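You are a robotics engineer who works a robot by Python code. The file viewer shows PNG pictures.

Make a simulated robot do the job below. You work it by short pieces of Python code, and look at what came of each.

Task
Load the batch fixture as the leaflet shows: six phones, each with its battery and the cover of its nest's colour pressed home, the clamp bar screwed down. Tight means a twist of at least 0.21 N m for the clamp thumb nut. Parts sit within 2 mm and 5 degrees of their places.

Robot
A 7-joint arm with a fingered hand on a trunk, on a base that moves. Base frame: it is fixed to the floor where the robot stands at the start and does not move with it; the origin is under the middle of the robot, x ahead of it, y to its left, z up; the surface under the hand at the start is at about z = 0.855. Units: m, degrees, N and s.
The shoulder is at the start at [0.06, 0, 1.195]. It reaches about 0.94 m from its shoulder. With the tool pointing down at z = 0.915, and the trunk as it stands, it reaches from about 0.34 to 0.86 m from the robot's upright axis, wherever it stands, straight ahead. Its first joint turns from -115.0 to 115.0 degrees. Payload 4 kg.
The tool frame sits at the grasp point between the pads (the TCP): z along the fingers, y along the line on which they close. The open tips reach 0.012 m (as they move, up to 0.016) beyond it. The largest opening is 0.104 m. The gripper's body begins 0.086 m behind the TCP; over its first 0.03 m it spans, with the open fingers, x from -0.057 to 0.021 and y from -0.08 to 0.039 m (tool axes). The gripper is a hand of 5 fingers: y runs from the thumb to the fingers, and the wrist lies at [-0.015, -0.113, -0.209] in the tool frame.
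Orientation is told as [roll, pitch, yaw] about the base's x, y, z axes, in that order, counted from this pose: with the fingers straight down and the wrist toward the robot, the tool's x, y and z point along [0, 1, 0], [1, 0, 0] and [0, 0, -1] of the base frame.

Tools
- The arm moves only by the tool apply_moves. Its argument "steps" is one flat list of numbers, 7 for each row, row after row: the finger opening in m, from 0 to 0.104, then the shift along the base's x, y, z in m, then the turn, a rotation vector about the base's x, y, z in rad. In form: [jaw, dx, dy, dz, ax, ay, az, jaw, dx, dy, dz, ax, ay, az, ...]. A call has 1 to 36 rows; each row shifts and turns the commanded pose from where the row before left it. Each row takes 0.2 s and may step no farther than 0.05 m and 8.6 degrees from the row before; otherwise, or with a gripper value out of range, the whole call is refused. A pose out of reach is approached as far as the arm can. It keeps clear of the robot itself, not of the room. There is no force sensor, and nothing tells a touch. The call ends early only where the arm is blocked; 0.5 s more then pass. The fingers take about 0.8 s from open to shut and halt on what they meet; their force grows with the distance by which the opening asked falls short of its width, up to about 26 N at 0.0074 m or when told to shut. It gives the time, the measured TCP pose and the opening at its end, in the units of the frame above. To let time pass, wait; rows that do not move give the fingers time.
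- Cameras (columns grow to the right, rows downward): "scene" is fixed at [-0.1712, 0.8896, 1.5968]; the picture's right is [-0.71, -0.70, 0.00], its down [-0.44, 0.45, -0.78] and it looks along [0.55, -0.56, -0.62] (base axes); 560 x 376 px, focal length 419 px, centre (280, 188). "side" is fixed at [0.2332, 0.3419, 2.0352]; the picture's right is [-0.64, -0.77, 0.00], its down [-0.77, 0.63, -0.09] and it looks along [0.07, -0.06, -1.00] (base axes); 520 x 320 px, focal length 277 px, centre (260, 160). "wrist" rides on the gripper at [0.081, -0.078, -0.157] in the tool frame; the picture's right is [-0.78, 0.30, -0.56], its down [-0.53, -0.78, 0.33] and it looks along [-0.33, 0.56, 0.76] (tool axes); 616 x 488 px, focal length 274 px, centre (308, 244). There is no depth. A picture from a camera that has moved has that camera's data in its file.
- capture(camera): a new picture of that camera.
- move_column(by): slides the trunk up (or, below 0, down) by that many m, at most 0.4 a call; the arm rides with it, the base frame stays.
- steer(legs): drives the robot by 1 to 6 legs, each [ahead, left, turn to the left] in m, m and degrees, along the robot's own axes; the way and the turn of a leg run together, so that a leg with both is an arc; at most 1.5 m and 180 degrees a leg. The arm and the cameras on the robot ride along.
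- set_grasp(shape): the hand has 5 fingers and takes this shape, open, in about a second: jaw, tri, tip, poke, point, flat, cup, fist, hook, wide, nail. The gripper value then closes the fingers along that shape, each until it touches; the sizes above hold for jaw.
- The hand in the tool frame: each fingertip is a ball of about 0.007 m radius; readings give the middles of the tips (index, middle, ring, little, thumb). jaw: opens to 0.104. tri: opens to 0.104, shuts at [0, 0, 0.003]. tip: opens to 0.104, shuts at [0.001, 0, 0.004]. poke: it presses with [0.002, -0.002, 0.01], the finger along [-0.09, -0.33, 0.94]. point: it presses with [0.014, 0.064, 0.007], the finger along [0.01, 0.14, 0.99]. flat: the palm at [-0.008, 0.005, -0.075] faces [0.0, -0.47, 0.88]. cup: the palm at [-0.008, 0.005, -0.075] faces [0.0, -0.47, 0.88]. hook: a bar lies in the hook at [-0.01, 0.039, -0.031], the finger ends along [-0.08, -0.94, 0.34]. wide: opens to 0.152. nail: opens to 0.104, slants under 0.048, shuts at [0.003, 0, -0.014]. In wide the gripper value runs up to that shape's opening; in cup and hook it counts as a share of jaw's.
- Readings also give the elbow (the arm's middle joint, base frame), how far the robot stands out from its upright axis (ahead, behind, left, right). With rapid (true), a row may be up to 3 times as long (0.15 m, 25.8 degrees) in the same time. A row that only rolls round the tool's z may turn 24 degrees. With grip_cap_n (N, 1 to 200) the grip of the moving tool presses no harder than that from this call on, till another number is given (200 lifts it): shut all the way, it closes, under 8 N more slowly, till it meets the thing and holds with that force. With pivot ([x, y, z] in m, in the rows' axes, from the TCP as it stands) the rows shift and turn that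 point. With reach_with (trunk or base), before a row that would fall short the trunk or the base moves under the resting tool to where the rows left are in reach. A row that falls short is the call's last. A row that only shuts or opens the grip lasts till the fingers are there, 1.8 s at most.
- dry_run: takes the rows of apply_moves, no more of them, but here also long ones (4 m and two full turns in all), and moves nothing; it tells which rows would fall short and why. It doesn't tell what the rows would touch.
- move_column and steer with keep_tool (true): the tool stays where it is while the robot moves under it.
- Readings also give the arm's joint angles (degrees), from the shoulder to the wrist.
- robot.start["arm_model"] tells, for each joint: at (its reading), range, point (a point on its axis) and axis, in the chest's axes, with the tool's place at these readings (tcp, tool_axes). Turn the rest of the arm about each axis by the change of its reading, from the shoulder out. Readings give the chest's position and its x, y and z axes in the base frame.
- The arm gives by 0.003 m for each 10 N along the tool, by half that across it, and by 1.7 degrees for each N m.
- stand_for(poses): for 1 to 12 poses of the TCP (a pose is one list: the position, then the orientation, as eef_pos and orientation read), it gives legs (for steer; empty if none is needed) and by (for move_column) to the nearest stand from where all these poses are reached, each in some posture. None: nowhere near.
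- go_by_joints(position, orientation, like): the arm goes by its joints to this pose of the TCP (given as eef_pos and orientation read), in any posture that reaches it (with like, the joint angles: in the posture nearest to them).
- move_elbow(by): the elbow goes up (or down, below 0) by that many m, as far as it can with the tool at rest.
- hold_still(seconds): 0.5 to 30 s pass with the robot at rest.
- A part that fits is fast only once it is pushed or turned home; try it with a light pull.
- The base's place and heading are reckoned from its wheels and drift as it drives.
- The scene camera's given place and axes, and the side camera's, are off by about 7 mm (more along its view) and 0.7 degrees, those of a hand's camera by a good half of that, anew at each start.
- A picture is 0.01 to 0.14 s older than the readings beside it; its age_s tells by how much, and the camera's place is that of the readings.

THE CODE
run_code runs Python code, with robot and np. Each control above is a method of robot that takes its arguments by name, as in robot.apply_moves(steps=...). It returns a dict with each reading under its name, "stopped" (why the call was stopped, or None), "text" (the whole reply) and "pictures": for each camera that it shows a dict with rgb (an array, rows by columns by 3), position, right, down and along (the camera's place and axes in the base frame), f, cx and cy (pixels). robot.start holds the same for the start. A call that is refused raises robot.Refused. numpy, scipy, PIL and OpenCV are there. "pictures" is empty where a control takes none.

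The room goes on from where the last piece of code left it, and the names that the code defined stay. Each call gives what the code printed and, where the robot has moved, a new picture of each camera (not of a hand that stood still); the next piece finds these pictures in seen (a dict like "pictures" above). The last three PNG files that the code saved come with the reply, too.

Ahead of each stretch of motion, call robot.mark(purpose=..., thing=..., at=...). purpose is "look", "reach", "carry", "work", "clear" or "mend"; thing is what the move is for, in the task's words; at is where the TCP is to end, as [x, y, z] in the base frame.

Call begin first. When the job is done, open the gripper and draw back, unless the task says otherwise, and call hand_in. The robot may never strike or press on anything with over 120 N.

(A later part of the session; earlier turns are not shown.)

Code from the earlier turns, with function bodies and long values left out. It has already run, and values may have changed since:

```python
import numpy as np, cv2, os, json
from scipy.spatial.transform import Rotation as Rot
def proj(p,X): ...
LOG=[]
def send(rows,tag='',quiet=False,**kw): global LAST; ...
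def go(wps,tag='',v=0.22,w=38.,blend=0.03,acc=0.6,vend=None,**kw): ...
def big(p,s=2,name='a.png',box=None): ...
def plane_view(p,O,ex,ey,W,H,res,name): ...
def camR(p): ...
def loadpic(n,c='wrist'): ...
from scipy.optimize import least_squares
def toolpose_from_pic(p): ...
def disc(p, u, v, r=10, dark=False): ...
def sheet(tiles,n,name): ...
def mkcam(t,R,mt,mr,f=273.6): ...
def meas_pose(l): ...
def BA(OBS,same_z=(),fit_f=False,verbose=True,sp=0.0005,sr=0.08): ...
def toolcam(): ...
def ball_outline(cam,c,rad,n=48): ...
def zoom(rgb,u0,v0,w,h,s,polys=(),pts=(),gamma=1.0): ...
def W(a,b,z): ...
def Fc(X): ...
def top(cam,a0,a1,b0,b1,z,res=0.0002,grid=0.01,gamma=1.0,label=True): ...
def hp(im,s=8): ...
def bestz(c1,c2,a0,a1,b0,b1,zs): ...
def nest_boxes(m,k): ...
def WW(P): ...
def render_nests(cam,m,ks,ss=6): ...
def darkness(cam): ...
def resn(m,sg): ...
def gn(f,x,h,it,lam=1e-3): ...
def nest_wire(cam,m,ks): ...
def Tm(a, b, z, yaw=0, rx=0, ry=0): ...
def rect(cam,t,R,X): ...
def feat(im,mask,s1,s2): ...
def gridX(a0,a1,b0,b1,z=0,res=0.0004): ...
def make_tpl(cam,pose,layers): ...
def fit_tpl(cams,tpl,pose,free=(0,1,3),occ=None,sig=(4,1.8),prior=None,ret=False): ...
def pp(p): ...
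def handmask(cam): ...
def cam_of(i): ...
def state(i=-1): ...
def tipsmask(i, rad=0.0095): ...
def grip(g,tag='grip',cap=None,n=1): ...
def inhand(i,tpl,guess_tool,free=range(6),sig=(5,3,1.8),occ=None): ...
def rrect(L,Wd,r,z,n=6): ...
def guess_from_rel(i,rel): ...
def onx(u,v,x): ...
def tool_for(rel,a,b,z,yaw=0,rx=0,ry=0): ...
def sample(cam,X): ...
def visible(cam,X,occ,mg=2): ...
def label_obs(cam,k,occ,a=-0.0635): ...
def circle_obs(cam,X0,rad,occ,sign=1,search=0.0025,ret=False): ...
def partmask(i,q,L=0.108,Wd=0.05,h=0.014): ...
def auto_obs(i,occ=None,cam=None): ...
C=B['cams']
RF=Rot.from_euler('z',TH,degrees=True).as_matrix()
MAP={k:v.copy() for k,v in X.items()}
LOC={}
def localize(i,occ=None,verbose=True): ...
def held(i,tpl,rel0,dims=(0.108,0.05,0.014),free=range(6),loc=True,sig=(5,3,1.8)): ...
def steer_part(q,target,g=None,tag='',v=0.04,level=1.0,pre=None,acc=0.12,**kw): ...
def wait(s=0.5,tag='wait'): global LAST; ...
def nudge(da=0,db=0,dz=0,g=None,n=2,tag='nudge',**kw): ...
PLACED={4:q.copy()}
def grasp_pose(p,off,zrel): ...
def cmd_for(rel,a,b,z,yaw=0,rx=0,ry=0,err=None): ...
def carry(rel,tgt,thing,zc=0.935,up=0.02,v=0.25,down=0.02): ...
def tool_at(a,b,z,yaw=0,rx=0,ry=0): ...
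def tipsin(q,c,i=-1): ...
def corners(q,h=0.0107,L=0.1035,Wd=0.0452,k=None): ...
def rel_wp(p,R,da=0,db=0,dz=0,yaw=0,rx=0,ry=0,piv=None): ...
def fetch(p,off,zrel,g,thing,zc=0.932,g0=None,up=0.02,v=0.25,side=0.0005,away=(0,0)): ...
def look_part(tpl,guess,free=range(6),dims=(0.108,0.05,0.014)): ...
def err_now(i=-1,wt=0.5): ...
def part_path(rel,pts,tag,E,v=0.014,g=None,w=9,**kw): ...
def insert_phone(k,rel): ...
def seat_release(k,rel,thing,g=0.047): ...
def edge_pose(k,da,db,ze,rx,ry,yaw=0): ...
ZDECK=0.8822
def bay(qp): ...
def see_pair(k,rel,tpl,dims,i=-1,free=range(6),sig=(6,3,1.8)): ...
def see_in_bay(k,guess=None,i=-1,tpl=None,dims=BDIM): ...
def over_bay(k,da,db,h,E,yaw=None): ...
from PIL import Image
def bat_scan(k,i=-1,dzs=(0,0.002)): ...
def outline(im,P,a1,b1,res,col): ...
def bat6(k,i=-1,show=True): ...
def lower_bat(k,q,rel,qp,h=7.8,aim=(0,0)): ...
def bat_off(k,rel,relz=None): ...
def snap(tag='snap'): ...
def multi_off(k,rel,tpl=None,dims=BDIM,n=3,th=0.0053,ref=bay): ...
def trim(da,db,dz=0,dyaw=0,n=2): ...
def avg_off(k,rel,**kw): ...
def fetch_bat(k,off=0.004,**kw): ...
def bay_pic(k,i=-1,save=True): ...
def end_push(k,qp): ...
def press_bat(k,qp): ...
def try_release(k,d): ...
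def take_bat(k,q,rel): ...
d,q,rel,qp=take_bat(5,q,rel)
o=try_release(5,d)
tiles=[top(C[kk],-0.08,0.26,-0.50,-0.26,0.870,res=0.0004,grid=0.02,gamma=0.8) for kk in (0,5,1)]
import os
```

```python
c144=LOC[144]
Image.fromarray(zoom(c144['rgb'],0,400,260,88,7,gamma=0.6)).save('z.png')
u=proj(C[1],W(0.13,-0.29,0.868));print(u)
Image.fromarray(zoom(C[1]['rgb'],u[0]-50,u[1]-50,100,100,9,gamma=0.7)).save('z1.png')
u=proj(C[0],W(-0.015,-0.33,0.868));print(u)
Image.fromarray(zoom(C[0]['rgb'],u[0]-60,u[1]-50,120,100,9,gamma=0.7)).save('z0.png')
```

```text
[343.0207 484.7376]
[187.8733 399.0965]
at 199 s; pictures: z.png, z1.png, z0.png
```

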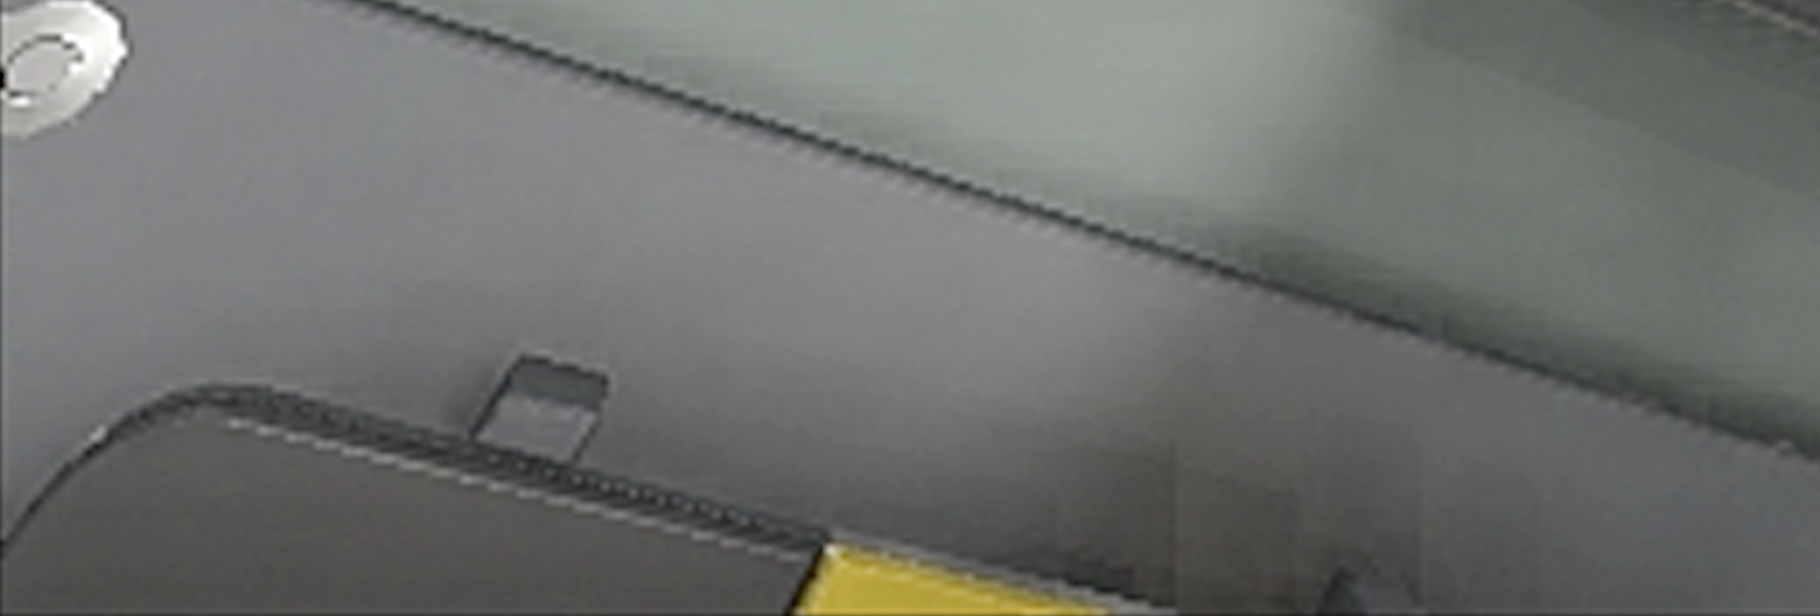

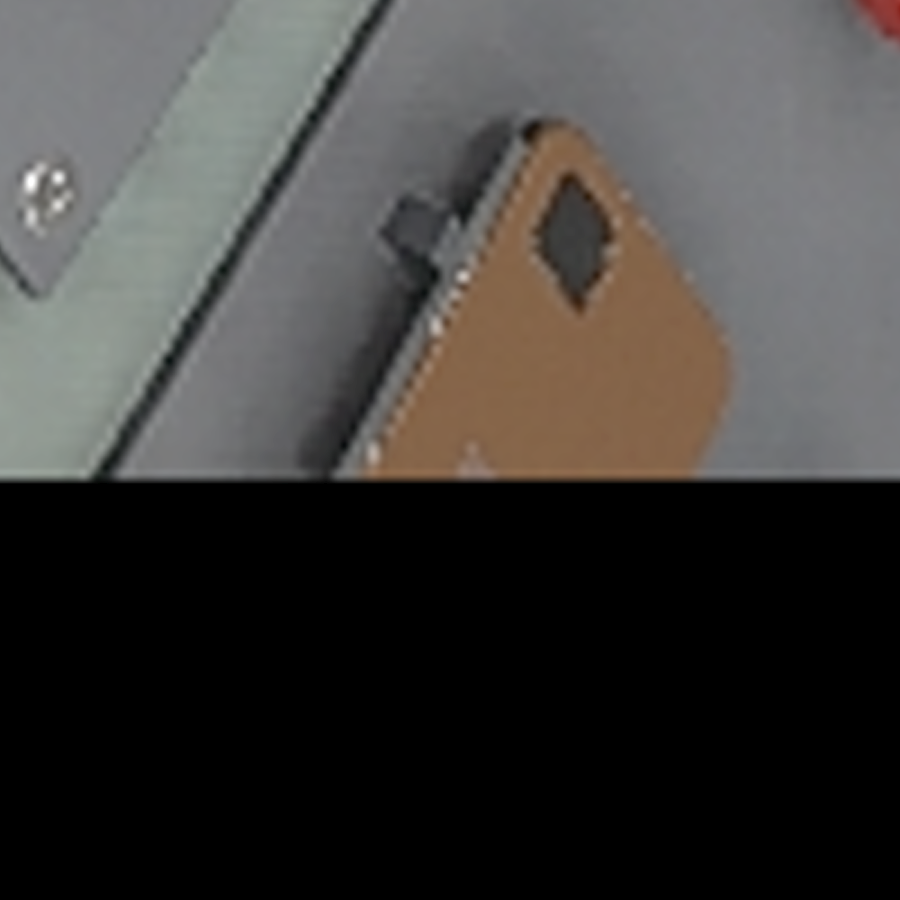

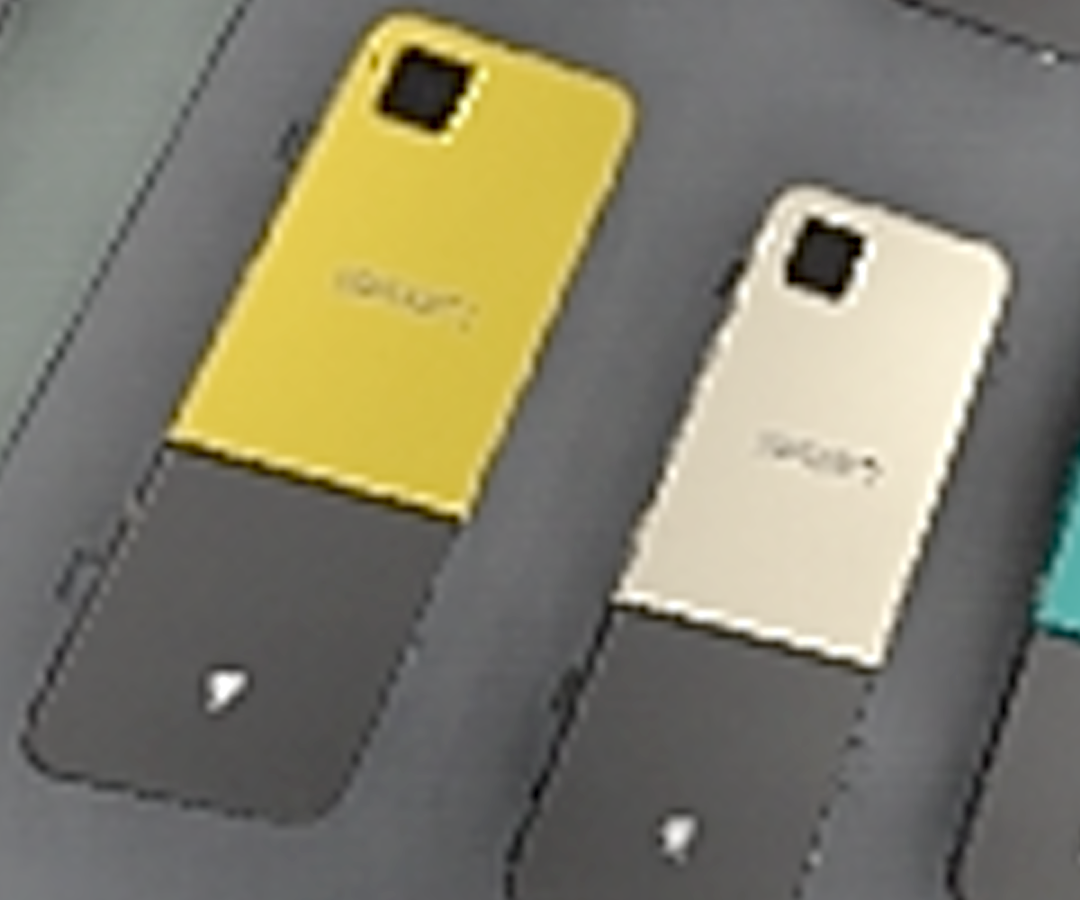

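```python
zs=np.arange(0.864,0.882,0.00025)
for nm,box in dict(yel=(-0.06,0.033,-0.318,-0.282),cream=(-0.065,0.028,-0.39,-0.354),brown=(0.07,0.164,-0.318,-0.282),orange=(0.07,0.164,-0.394,-0.358),pink=(0.11,0.163,-0.465,-0.43)).items():
    print(nm,bestz(C[0],C[5],*box,zs))
print('brown C1',bestz(C[1],C[5],0.147,0.166,-0.30,-0.282,zs),bestz(C[1],C[0],0.147,0.166,-0.30,-0.282,zs))
zs2=np.arange(0.866,0.89,0.00025)
print('nut',bestz(C[0],C[5],0.222,0.25,-0.338,-0.315,zs2),bestz(C[1],C[5],0.224,0.25,-0.338,-0.317,zs2),bestz(C[0],C[5],0.213,0.238,-0.462,-0.44,zs2))
tiles=[top(cam,-0.07,0.0,-0.30,-0.262,0.871,res=0.0001,grid=0.005,gamma=0.6) for cam in (C[5],C[0],LOC[144])]
sheet(tiles,3,'z.png')
```

```text
yel (np.float64(0.8727), 0.8)
cream (np.float64(0.8725), 0.9)
brown (np.float64(0.872), 0.83)
orange (np.float64(0.8725), 0.88)
pink (np.float64(0.872), 0.88)
brown C1 (np.float64(0.8715), 0.67) (np.float64(0.8715), 0.77)
nut (np.float64(0.8727), 0.83) (np.float64(0.8725), 0.83) (np.float64(0.875), 0.9)
at 199 s; pictures: z.png
```

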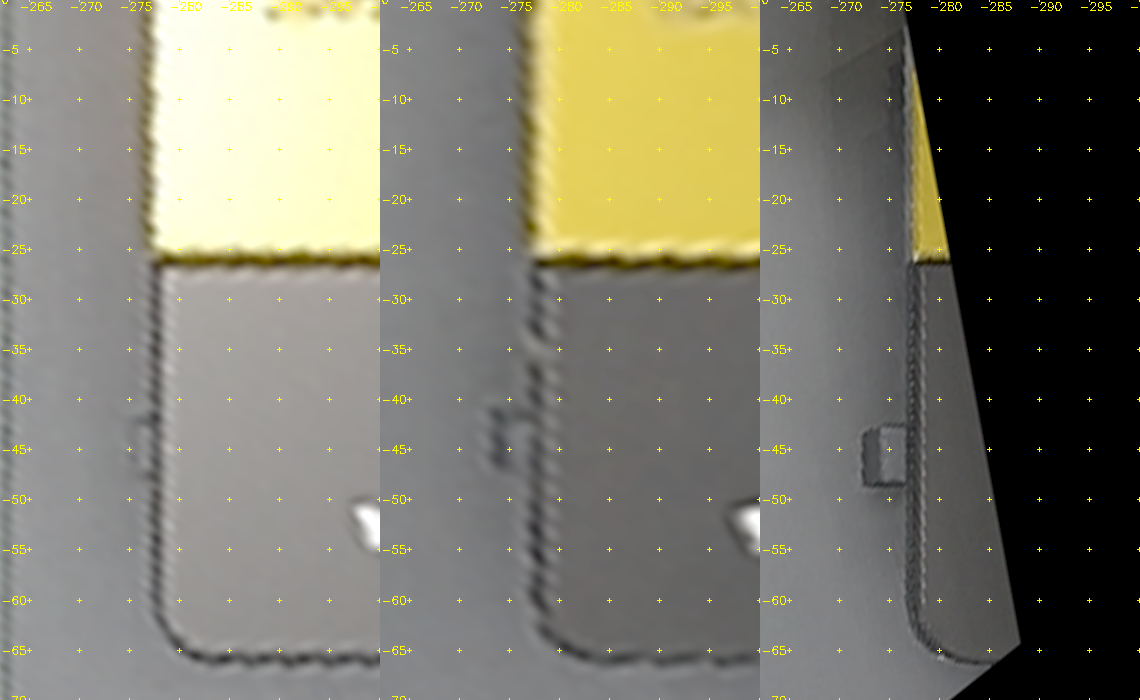

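```python
ZC=0.8719
CV0=dict(yellow=(-0.0145,-0.3000,0),cream=(-0.0195,-0.3722,0),teal=(-0.0085,-0.4425,0),brown=(0.1153,-0.3000,0),orange=(0.1153,-0.3750,0),pink=(0.1135,-0.4450,-3.5))
def edge_scan(cam,t,R,P,N,half=0.003,n=25,col=None):
    # for points P (local) with normals N: offset of the strongest colour step along the normal
    s=np.linspace(-half,half,n);X=P[:,None,:]+s[None,:,None]*N[:,None,:]
    im,uv=rect(cam,t,R,X);im=np.log(np.clip(im,0,255)+20)
    g=np.gradient(cv2.GaussianBlur(im,(0,0),1.2),axis=1);m=np.linalg.norm(g,axis=2)
    j=m[:,2:-2].argmax(1)+2;out=[]
    for r,jj in enumerate(j):
        lo,hi=max(jj-4,0),min(jj+5,n);w=np.clip(m[r,lo:hi]-0.5*m[r,jj],0,None);out.append((s[lo:hi]*w).sum()/w.sum())
    return np.array(out),m.max(1)
def cover_edges(cam,q):
    t,R=Tm(*q);res={}
    xs=np.linspace(-0.006,0.044,26);ys=np.linspace(-0.016,0.016,17)
    for nm,P,N in(('L',np.c_[xs,xs*0+0.0226,xs*0],[0,1,0]),('R',np.c_[xs,xs*0-0.0226,xs*0],[0,-1,0]),('F',np.c_[ys*0+0.05175,ys,ys*0],[1,0,0]),('B',np.c_[ys*0-0.0116,ys,ys*0],[-1,0,0])):
        o,m=edge_scan(cam,t,R,P,np.tile(N,(len(P),1)).astype(float));u=P[:,0] if nm in'LR' else P[:,1]
        A=np.polyfit(u,o,1);res[nm]=(np.median(o),A[0])
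    return res
COV={}
for nm,(a,b,y) in CV0.items():
    out=[]
    for kk in((5,0) if nm not in('teal',) else (5,)):
        q=np.array([a,b,ZC,y,0,0.])
        for it in range(3):
            e=cover_edges(C[kk],q);q[0]+=(e['F'][0]-e['B'][0])/2;q[1]+=(e['L'][0]-e['R'][0])/2;q[3]+=np.degrees((e['L'][1]-e['R'][1])/2)
        print(nm,kk,pp(q),'len %.2f wid %.2f'%(63.35+(e['F'][0]+e['B'][0])*1e3,45.2+(e['L'][0]+e['R'][0])*1e3));out.append(q)
    COV[nm]=np.mean(out,0)
```

```text
yellow 5 a -14.70 b -299.95 z 871.90 yaw -0.01 rx 0.00 ry 0.00 len 61.97 wid 45.02
yellow 0 a -14.68 b -299.85 z 871.90 yaw -0.06 rx 0.00 ry 0.00 len 62.20 wid 45.13
cream 5 a -19.94 b -371.79 z 871.90 yaw -0.12 rx 0.00 ry 0.00 len 62.30 wid 45.15
cream 0 a -19.94 b -371.84 z 871.90 yaw 0.05 rx 0.00 ry 0.00 len 62.46 wid 45.80
teal 5 a -9.24 b -442.07 z 871.90 yaw -0.30 rx 0.00 ry 0.00 len 61.13 wid 44.96
brown 5 a 114.92 b -300.20 z 871.90 yaw -0.03 rx 0.00 ry 0.00 len 60.59 wid 44.08
brown 0 a 115.54 b -300.67 z 871.90 yaw 0.27 rx 0.00 ry 0.00 len 62.14 wid 44.88
orange 5 a 115.34 b -374.91 z 871.90 yaw -0.16 rx 0.00 ry 0.00 len 62.16 wid 44.93
orange 0 a 115.35 b -374.73 z 871.90 yaw -0.40 rx 0.00 ry 0.00 len 62.18 wid 45.54
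pink 5 a 112.85 b -444.99 z 871.90 yaw -4.88 rx 0.00 ry 0.00 len 62.30 wid 45.27
pink 0 a 112.95 b -445.06 z 871.90 yaw -4.67 rx 0.00 ry 0.00 len 61.86 wid 45.74
at 199 s; pictures: none, as the robot has not moved
```

```python
for nm in COV: COV[nm][0]-=0.0004
for nm in COV:
    if nm!='pink':COV[nm][3]=0
def fetch_cov(nm,off,zc=0.93,**kw):
    p=np.r_[COV[nm][:4],2.0,0]
    return fetch(p,off,0.0003,0.051,nm+' cover',zc=zc,side=0.0002,**kw)
r=fetch_cov('cream',0.016,up=0.028,zc=0.934)
c=localize(-1)
o=bat6(5)
im=top(c,-0.08,0.045,-0.41,-0.335,ZC,res=0.000125,grid=0.01,gamma=0.6);Image.fromarray(im).save('cv.png')
```

```text
# 145 at cream cover t 202.5 pos [0.401, -0.1237, 0.8721] ori [0.1, -2.2, 94.1] w 0.0494 stopped None | cmd [ 0.4028 -0.1238  0.8726] [ 0.   -2.   94.07] q [49.5, 60.7, 3.9, 85.1, 21.9, 67.6, -155.2]
  tcp(F) mm [  -5.25 -371.8   871.87] ori [ 0.03 -2.16  0.02] meas-cmd(F) [-1.31  0.12 -0.74] w 0.0494 tips [[8.7, 32.4, 4.4], [-9.7, 32.6, 4.1], [-1.3, -34.5, 2.7]]
  loc 145 ['L0', 'L1', 'L2', 'L3', 'L4', 'L5', 'cv_nl', 'cv_nr', 'fx_nr'] rms 0.09 shift(F) [-0.31  0.36  0.88] [-0.05  0.   -0.01] true-cmd(F) [-1.62  0.49  0.14]
  loc 145 ['L0', 'L1', 'L2', 'L3', 'L4', 'L5', 'cv_nl', 'cv_nr', 'fx_nr'] rms 0.09 shift(F) [-0.31  0.36  0.88] [-0.05  0.   -0.01] true-cmd(F) [-1.62  0.49  0.14]
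  battery off [-1.51 -3.19  1.77] yaw -0.70 rx -0.42 ry -0.59 s 0.710 | phone a 10.65 b -158.44 z 882.20 yaw 0.23 rx 0.00 ry 0.00 0.85
at 203 s; pictures: scene, wrist, side, z.png, cv.png
```

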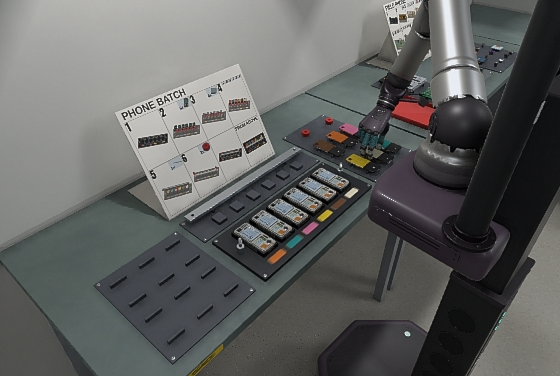

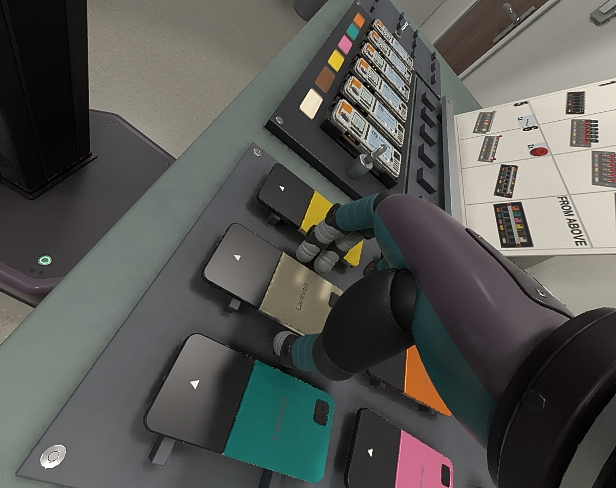

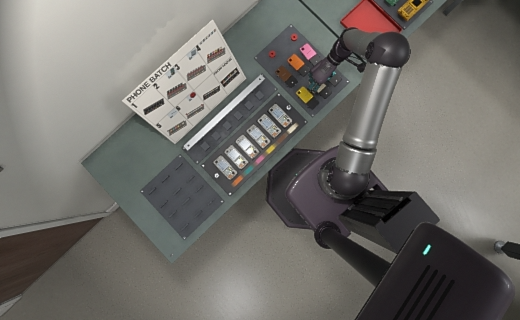

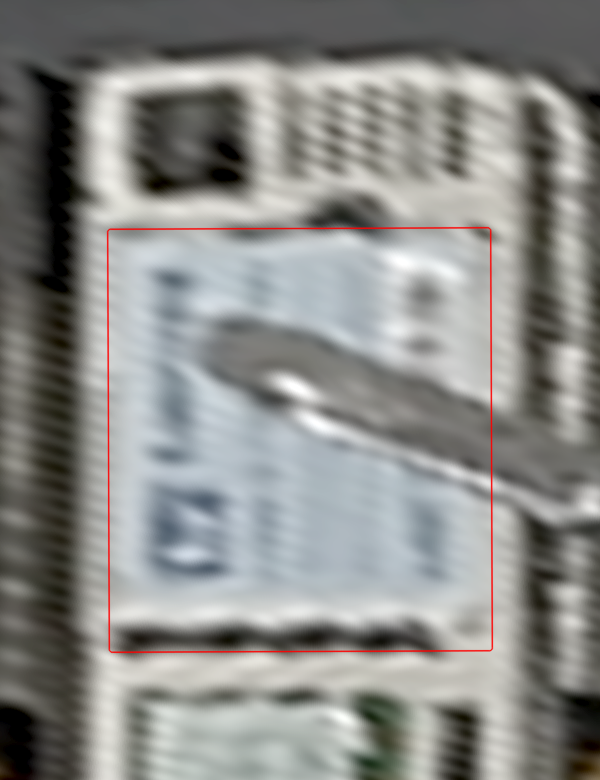

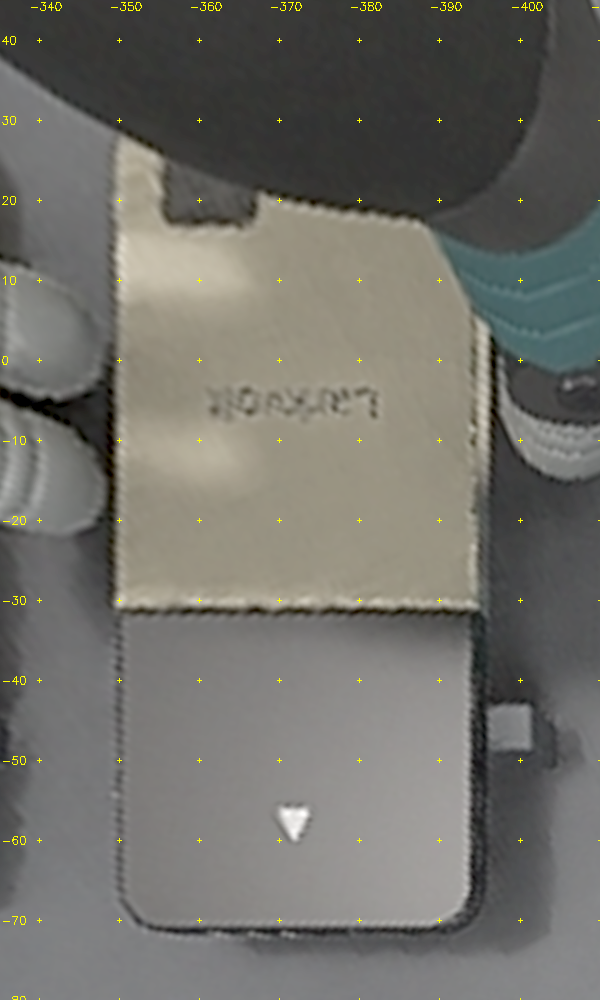

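```python
c=LOC[145]
im1=top(c,-0.07,0.05,-0.475,-0.41,ZC,res=0.000125,grid=0.01,gamma=0.6)
im2=top(c,-0.075,0.045,-0.335,-0.27,ZC,res=0.000125,grid=0.01,gamma=0.6)
sheet([im2,im1],2,'cv.png')
Image.fromarray(zoom(c['rgb'],180,200,180,190,6,gamma=0.6)).save('z.png')
zs=np.arange(0.868,0.876,0.0001)
print(bestz(c,C[5],-0.054,-0.040,-0.449,-0.435,zs),bestz(c,C[5],0.024,0.040,-0.44,-0.424,zs),bestz(c,C[5],-0.065,-0.051,-0.379,-0.365,zs),bestz(c,C[5],-0.06,-0.046,-0.307,-0.293,zs))
```

```text
(np.float64(0.8704), 0.84) (np.float64(0.8696), 0.73) (np.float64(0.8721), 0.9) (np.float64(0.8723), 0.97)
at 203 s; pictures: cv.png, z.png
```

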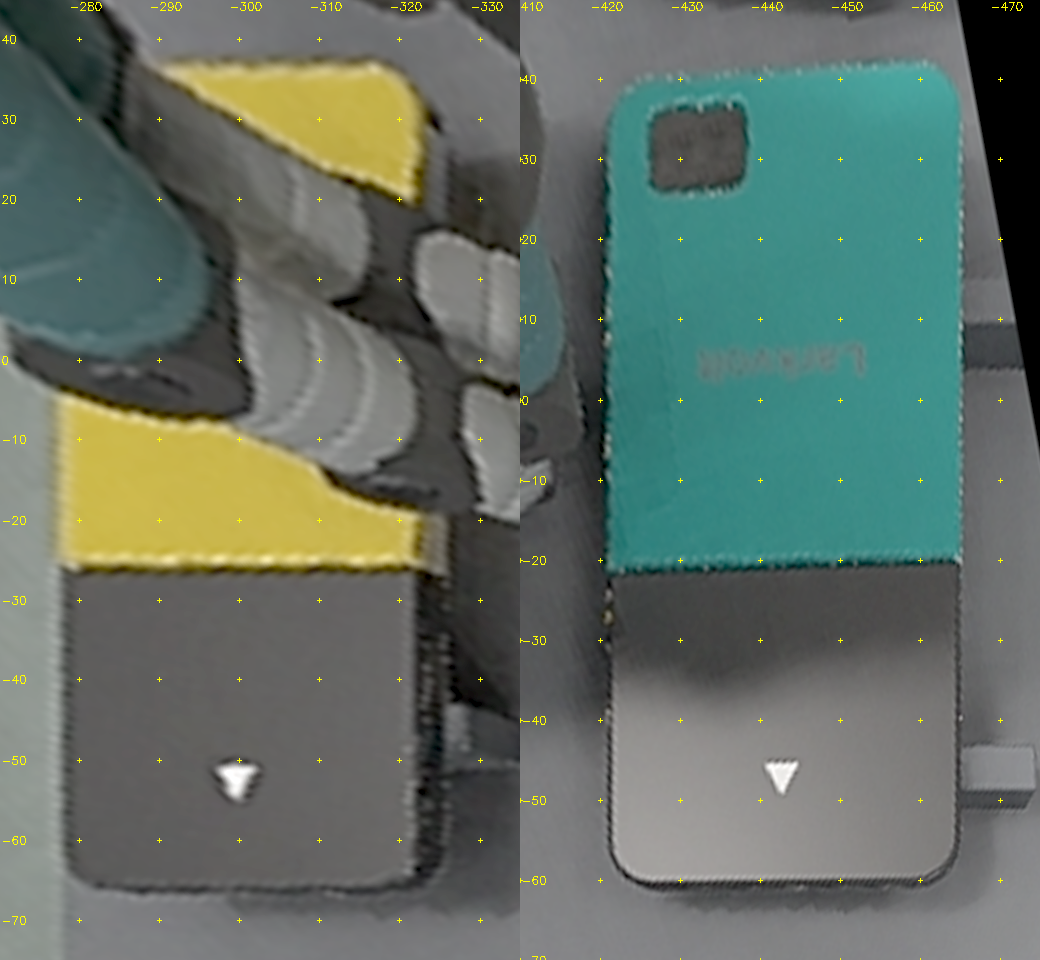

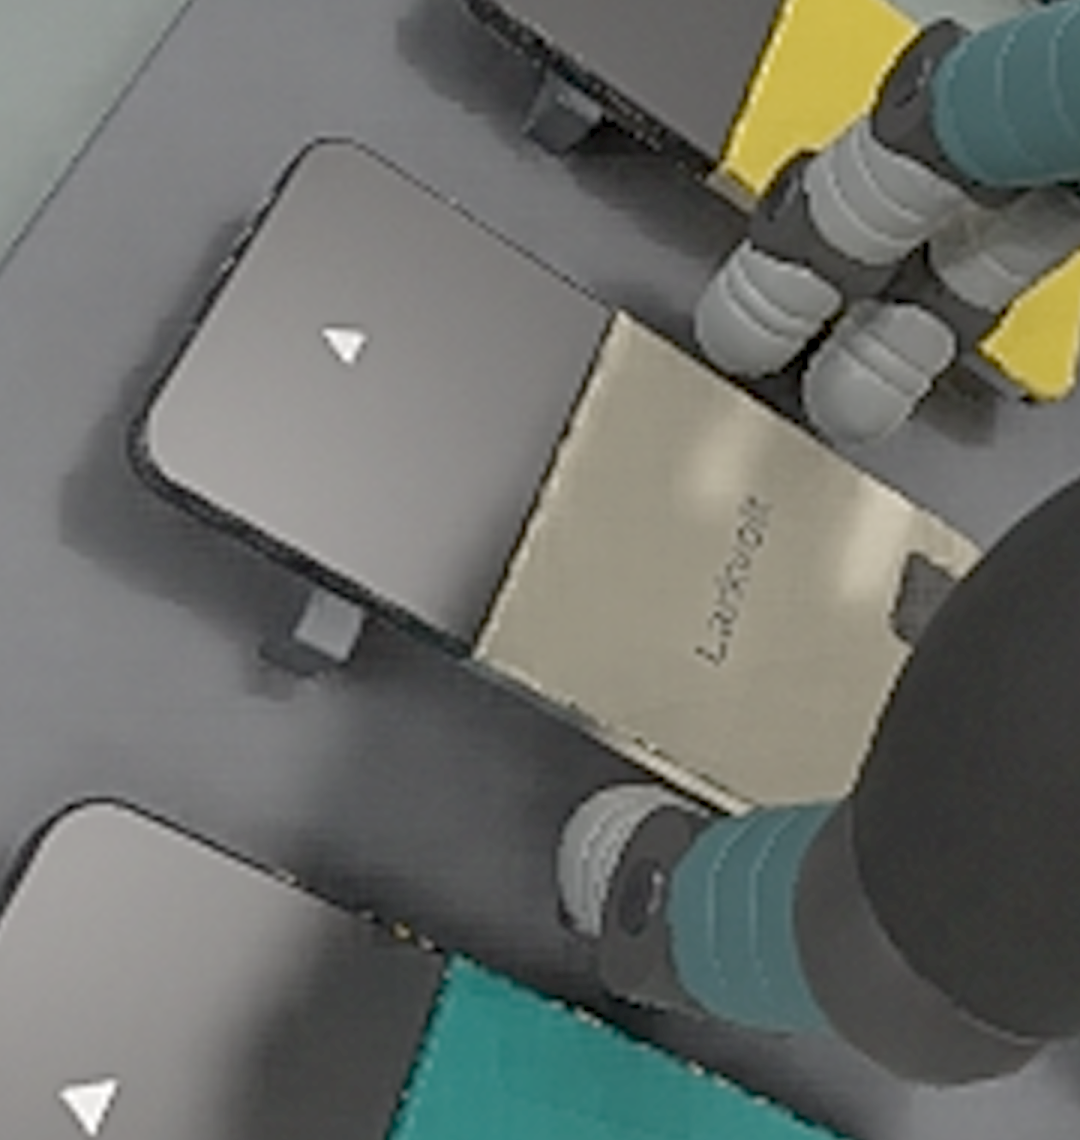

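```python
CM=dict(tri=-0.0375,B=-0.0109,L=0.0225,R=-0.0222,N=-0.0510)
CDIM=(0.106,0.048,0.008)
def blob(cam,t,R,x0):
    X=gridX(x0-0.005,x0+0.005,-0.005,0.005,0,0.0002);im=rect(cam,t,R,X)[0].mean(2);bg=np.median(im);w=np.clip(im-(bg+im.max())/2,0,None)>0
    return X[w].mean(0),im.max()-bg
def cover_obs(cam,q,occ=None,keys='BLR'):
    t,R=Tm(*q);obs=[]
    x,con=blob(cam,t,R,CM['tri']);obs.append(('tri',proj(cam,t+R@x),None,np.array([CM['tri'],0,0])))
    xs=np.linspace(-0.008,0.040,33);ys=np.linspace(-0.019,0.019,20);yn=np.linspace(-0.015,0.015,12)
    defs=dict(L=(np.c_[xs,xs*0+CM['L'],xs*0],[0,1,0]),R=(np.c_[xs,xs*0+CM['R'],xs*0],[0,-1,0]),B=(np.c_[ys*0+CM['B'],ys,ys*0],[-1,0,0]),N=(np.c_[yn*0+CM['N'],yn,yn*0],[-1,0,0]))
    for nm in keys:
        P,N=defs[nm];N=np.array(N,float)
        uv=proj(cam,t+P@R.T);ok=np.ones(len(P),bool)
        if occ is not None: ok=~occ[np.clip(uv[:,1],0,487).astype(int),np.clip(uv[:,0],0,615).astype(int)]
        if ok.sum()<3: continue
        P=P[ok];s=np.linspace(-0.0025,0.0025,41);X=P[:,None,:]+s[None,:,None]*N
        im=rect(cam,t,R,X)[0];im=np.log(np.clip(im,0,255)+20)
        inn=im[:,:6].mean(1,keepdims=True);out=im[:,-6:].mean(1,keepdims=True);dv=out-inn
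        if nm=='R':
            # colour (chroma) step: the skirt is grey metal
            im=im-im.mean(2,keepdims=True);inn=im[:,:6].mean(1,keepdims=True);dv=-inn
        f=((im-inn)*dv).sum(2)/((dv**2).sum(2)+1e-6)
        for p_,ff,dd in zip(P,f,dv):
            j=np.argmax(ff>0.5)
            if j>0 and np.linalg.norm(dd)>0.08:
                o=s[j-1]+(0.5-ff[j-1])/(ff[j]-ff[j-1])*(s[1]-s[0]);obs.append((nm,proj(cam,t+R@(p_+o*N)),N,p_))
    return obs
def cover_res(cam,q,obs):
    t,R=Tm(*q);C0=R.T@(np.array(cam['position'])-t);M=np.array([cam['right'],cam['down'],cam['along']]);r=[]
    for nm,uv,N,p_ in obs:
        d=R.T@(np.array([(uv[0]-cam['cx'])/cam['f'],(uv[1]-cam['cy'])/cam['f'],1])@M);X=C0-d*C0[2]/d[2]
        if N is None: r+=list((X-p_)[:2]*3e3)
        else: r.append((X-p_)@N*1e3)
    return np.array(r)
def fit_cover(cam,q,free=(0,1,3),occ=None,keys='BLR',verbose=True,prior=None):
    q=np.array(q,float);free=list(free);q0=q.copy();sc=np.array([1e-3,1e-3,1e-3,1,1,1])
    for it in range(3):
        obs=cover_obs(cam,q,occ,keys)
        def f(x):
            p=q.copy();p[free]=x;r=cover_res(cam,p,obs)/0.25
            return r if prior is None else np.r_[r,((p-q0)/sc/np.array(prior))[free]]
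        s=least_squares(f,q[free],x_scale=sc[free],loss='cauchy',f_scale=1.5);q[free]=s.x
    r=cover_res(cam,q,obs);names=['t','t']+[o[0] for o in obs[1:]];names=np.array(names)
    if verbose: print('  cover',pp(q),'| tri',(r[:2]/3).round(2),{k:(int((names==k).sum()),round(float(np.median(r[names==k])),2),round(float(np.std(r[names==k])),2)) for k in keys if (names==k).any()})
    return q
q0=COV['cream'].copy();q0[2]=0.872
q=fit_cover(c,q0,occ=tipsmask(145),keys='BLRN');tipsin(q,c,145)
for nm in('yellow','teal'):
    q0=COV[nm].copy();q0[2]=0.872;fit_cover(c,q0,occ=tipsmask(145),keys='BLRN')
for nm in COV:
    q0=COV[nm].copy();q0[2]=0.872;fit_cover(C[5],q0,keys='BLRN')
```

```text
cover a -19.91 b -372.12 z 872.00 yaw -0.27 rx 0.00 ry 0.00 | tri [-0.14  0.1 ] {'B': (20, 0.05, 0.13), 'L': (13, 0.11, 0.11), 'R': (11, 0.87, 0.51), 'N': (10, -0.16, 0.05)}
  tips in part frame [[5.5, 33.2, -2.4], [23.9, 33.5, -2.2], [15.8, -33.6, -3.2]]
  cover a -14.82 b -300.45 z 872.00 yaw 0.30 rx 0.00 ry 0.00 | tri [0.06 1.  ] {'B': (20, 0.03, 0.13), 'L': (16, 0.03, 0.83), 'R': (3, 0.89, 0.14), 'N': (12, 0.01, 0.55)}
  cover a -9.22 b -443.06 z 872.00 yaw 0.22 rx 0.00 ry 0.00 | tri [-0.03  0.48] {'B': (20, 0.23, 0.31), 'L': (33, -0.57, 0.22), 'R': (33, -0.23, 0.1), 'N': (12, -0.23, 0.1)}
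  cover a -14.21 b -300.10 z 872.00 yaw -0.32 rx 0.00 ry 0.00 | tri [-0.66  0.01] {'B': (20, 0.0, 0.1), 'L': (33, 0.13, 0.13), 'R': (33, 1.67, 0.14), 'N': (4, -1.17, 0.4)}
  cover a -20.04 b -371.87 z 872.00 yaw -0.05 rx 0.00 ry 0.00 | tri [-0.09 -0.11] {'B': (20, -0.21, 0.16), 'L': (33, 0.03, 0.16), 'R': (33, 1.36, 1.49), 'N': (12, 0.86, 0.22)}
  cover a -8.87 b -442.64 z 872.00 yaw -0.80 rx 0.00 ry 0.00 | tri [-0.21  0.05] {'B': (20, -0.22, 0.22), 'L': (33, 0.75, 0.31), 'R': (33, 0.37, 0.22), 'N': (12, 0.82, 0.31)}
  cover a 115.78 b -300.78 z 872.00 yaw 0.47 rx 0.00 ry 0.00 | tri [-0.59  1.26] {'B': (20, -0.06, 0.22), 'L': (33, 0.19, 0.2), 'R': (33, 0.35, 0.29), 'N': (12, 0.09, 0.27)}
  cover a 115.28 b -375.10 z 872.00 yaw -0.23 rx 0.00 ry 0.00 | tri [-0.07  0.01] {'B': (20, 0.04, 0.23), 'L': (33, 0.24, 0.19), 'R': (33, 1.02, 0.19), 'N': (6, -1.19, 1.3)}
  cover a 112.87 b -445.14 z 872.00 yaw -4.91 rx 0.00 ry 0.00 | tri [ 0.07 -0.06] {'B': (20, 0.09, 0.23), 'L': (33, 0.25, 0.32), 'R': (33, 1.64, 0.21), 'N': (10, -0.72, 1.11)}
at 203 s; pictures: none, as the robot has not moved
```

```python
CM['L']=0.0226
def rel_of(c,q):
    t,R=Tm(*q);return (c['R'].T@(t-c['t']),c['R'].T@R)
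def look_cover(q0,free=(0,1,3),prior=None):
    c=localize(-1,partmask(-1,q0,*CDIM));q=fit_cover(c,q0,free=free,occ=tipsmask(-1),keys='BLN',prior=prior);rel=rel_of(c,q);print('  rel',(rel[0]*1e3).round(2));tipsin(q,c);return q,rel,c
def on_phone(k,da,db,h,rx=0,ry=0,dyaw=0):
    p=PLACED[k];t,R=Tm(*p[:4]);x=Fc(t+R@[da*1e-3,db*1e-3,0]);return (x[0],x[1],ZDECK+h*1e-3,p[3]+dyaw,rx,ry)
def see_cover(k,rel,free=range(6),prior=(2,2,0.7,1.5,1.5,1.5)):
    g=guess_from_rel(len(LOG)-1,rel);c=localize(-1,partmask(-1,g,*CDIM))
    t=c['t']+c['R']@rel[0];R=RF.T@c['R']@rel[1];e=Rot.from_matrix(R).as_euler('xyz',degrees=True);g=np.r_[Fc(t),e[2],e[0],e[1]]
    q=fit_cover(c,g,free=free,occ=tipsmask(-1),keys='BLN',prior=prior);p=PLACED[k]
    print('  by grip: off',((g[:3]-[p[0],p[1],ZDECK])*1e3).round(2),(g[3:]-[p[3],0,0]).round(2),'| seen: off',((q[:3]-[p[0],p[1],ZDECK])*1e3).round(2),(q[3:]-[p[3],0,0]).round(2))
    return q,rel_of(c,q),c,g
for k in range(6):print(k,pp(PLACED[k]))
grip(0.0,'grip cover',cap=12)
q,rel,c=look_cover(q)
```

```text
0 a 9.99 b 159.57 z 882.20 yaw 0.05 rx 0.00 ry 0.00
1 a 10.89 b 95.54 z 882.20 yaw -0.01 rx 0.00 ry 0.00
2 a 10.91 b 32.27 z 882.20 yaw 0.25 rx 0.00 ry 0.00
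3 a 10.74 b -32.20 z 882.20 yaw 0.03 rx 0.00 ry 0.00
4 a 10.33 b -95.94 z 882.20 yaw 0.11 rx 0.00 ry 0.00
5 a 10.36 b -159.38 z 882.20 yaw 0.38 rx 0.00 ry 0.00
# 146 grip cover t 203.6 pos [0.4006, -0.1227, 0.8726] ori [0.1, -2.2, 94.1] w 0.0403 stopped None | cmd [ 0.4028 -0.1238  0.8726] [ 0.   -2.   94.07] q [49.4, 60.5, 4.0, 85.3, 21.9, 67.5, -155.1]
  tcp(F) mm [  -5.2  -370.61  872.63] ori [ 0.03 -2.09 -0.  ] meas-cmd(F) [-1.26  1.31  0.02] w 0.0403 tips [[8.1, 28.3, 4.2], [-9.1, 28.0, 4.3], [0.3, -27.3, 3.5]]
  loc 146 ['L0', 'L1', 'L2', 'L3', 'L4', 'L5', 'cv_nl', 'cv_nr', 'fx_nr'] rms 0.24 shift(F) [-0.02  0.5   0.65] [0.02 0.   0.01] true-cmd(F) [-1.28  1.81  0.68]
  cover a -20.97 b -369.47 z 872.00 yaw -0.07 rx 0.00 ry 0.00 | tri [-0.17  0.03] {'B': (20, 0.03, 0.13), 'L': (6, -0.26, 0.36), 'N': (12, -0.08, 0.31)}
  rel [15.75  0.59  1.31]
  tips in part frame [[7.6, 27.8, -1.9], [24.8, 27.5, -2.0], [15.5, -27.8, -3.2]]
at 204 s; pictures: scene, wrist, side
```

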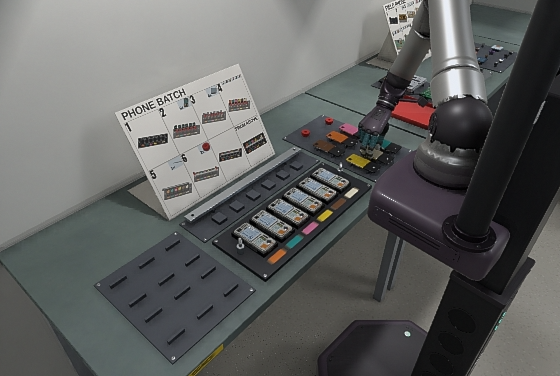

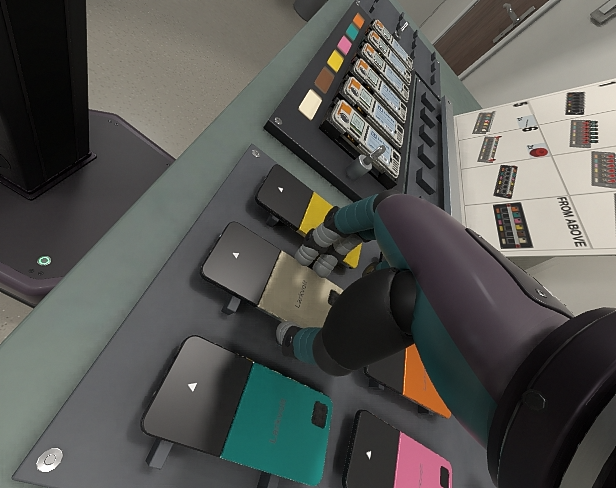

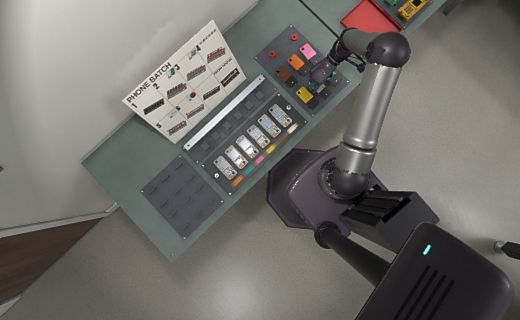

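```python
k=5
r=carry(rel,on_phone(k,1.3,-1.3,11.0,3.0,1.3),'cream cover',zc=0.935,up=0.02,v=0.22,down=0.02)
q,rel2,c,g=see_cover(k,rel);tipsin(q,c)
def cover_pic(k,i=-1,name='z.png'):
    i=i%len(LOG);c=LOC[i];p=PLACED[k];u=proj(c,W(p[0]-0.012,p[1],0.885))
    im=zoom(c['rgb'],u[0]-85,u[1]-70,170,140,7,gamma=0.6)
    if name:Image.fromarray(im).save(name)
    return im
_=cover_pic(k)
```

```text
# 147 over cream cover t 206.8 pos [0.4203, 0.09, 0.897] ori [1.4, -5.4, 94.2] w 0.0 stopped None | cmd [0.4196 0.0883 0.8945] [ 1.33 -5.11 94.41] q [35.0, 51.6, 13.3, 107.0, 33.4, 50.8, -146.4]
  tcp(F) mm [  28.65 -160.16  896.21] ori [ 1.38 -5.42  0.11] meas-cmd(F) [0.81 1.39 1.72] w 0.0 tips [[8.1, 4.2, 3.5], [-9.8, 3.0, 3.0], [0.2, -2.0, 2.5]]
  loc 147 ['L0', 'L1', 'L2', 'L3', 'L4', 'L5', 'bt_nr', 'fx_fr', 'fx_nr'] rms 0.18 shift(F) [-0.15  0.87 -0.55] [0.03 0.04 0.01] true-cmd(F) [0.66 2.25 1.17]
  cover a 12.51 b -155.55 z 890.11 yaw 2.33 rx 6.25 ry 1.01 | tri [ 1.38 -0.01] {'B': (16, 0.01, 0.58), 'L': (8, 0.08, 0.15), 'N': (11, -0.22, 1.21)}
  by grip: off [ 2.37  0.73 12.6 ] [-0.21  3.34  1.39] | seen: off [2.15 3.83 7.91] [1.96 6.25 1.01]
  tips in part frame [[7.8, 0.7, 2.7], [25.6, -1.1, 3.2], [15.4, -5.8, 3.8]]
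at 207 s; pictures: scene, wrist, side, z.png
```

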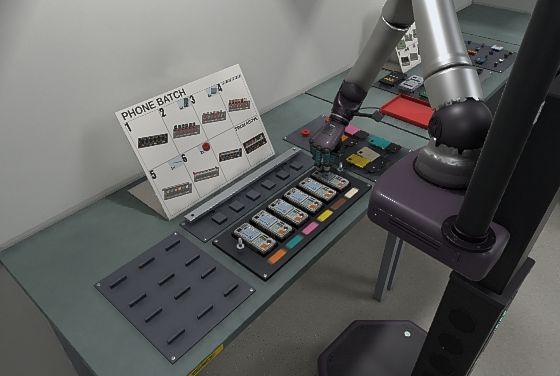

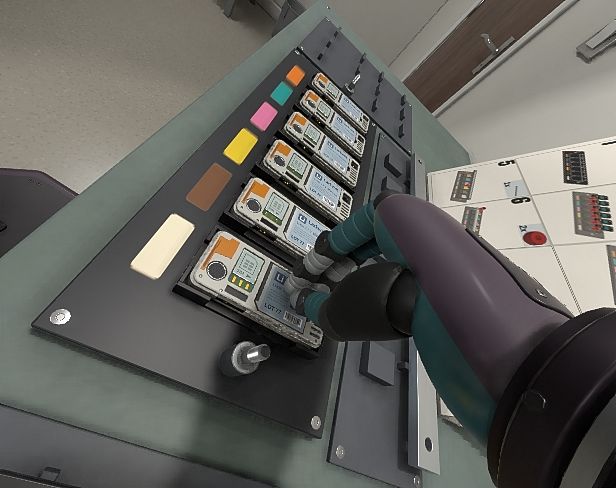

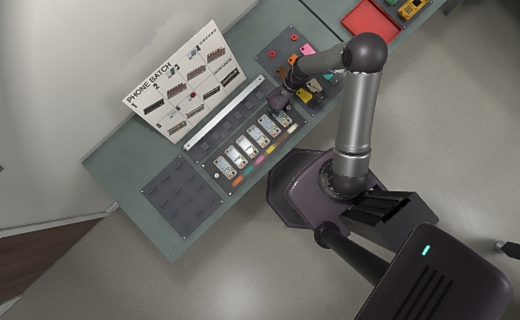

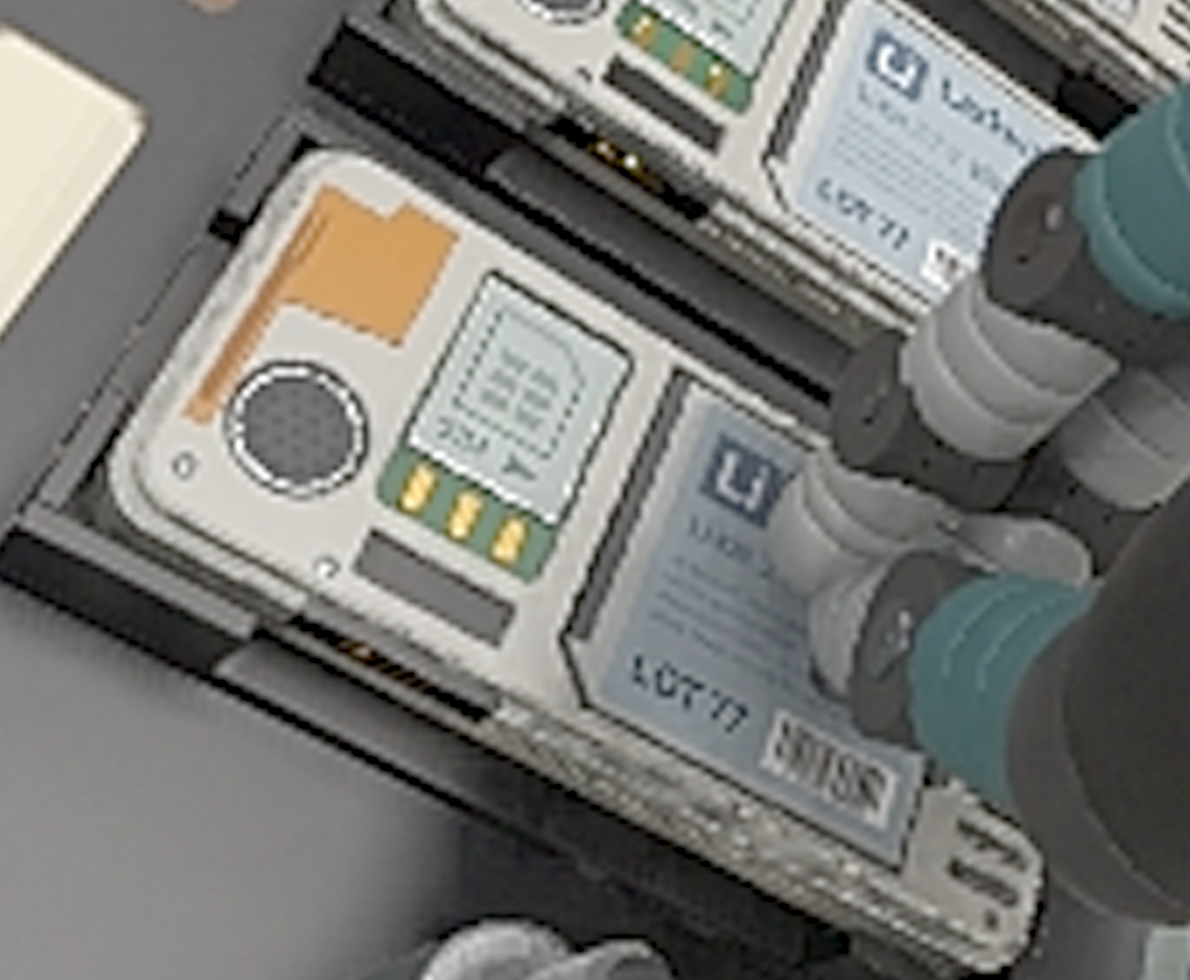

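```python
def avgpic(cam,n=8):
    ps=[robot.capture(camera=cam)['pictures'][cam] for _ in range(n)];p=dict(ps[-1]);p['rgb']=np.mean([x['rgb'].astype(float) for x in ps],0).round().astype(np.uint8);return p
S1=avgpic('scene');D1=avgpic('side')
S0=robot.start['pictures']['scene'];D0=robot.start['pictures']['side']
t=[top(p,-0.09,0.18,-0.49,-0.26,0.872,res=0.0005,grid=0.02,gamma=0.8) for p in(S0,S1,D0,D1)]
sheet(t,4,'z.png')
u=proj(S1,W(-0.02,-0.37,0.87));Image.fromarray(np.hstack([zoom(p['rgb'],u[0]-35,u[1]-28,70,56,12,gamma=0.7) for p in (S0,S1)])).save('s.png')
```

```text
at 207 s; pictures: z.png, s.png
```

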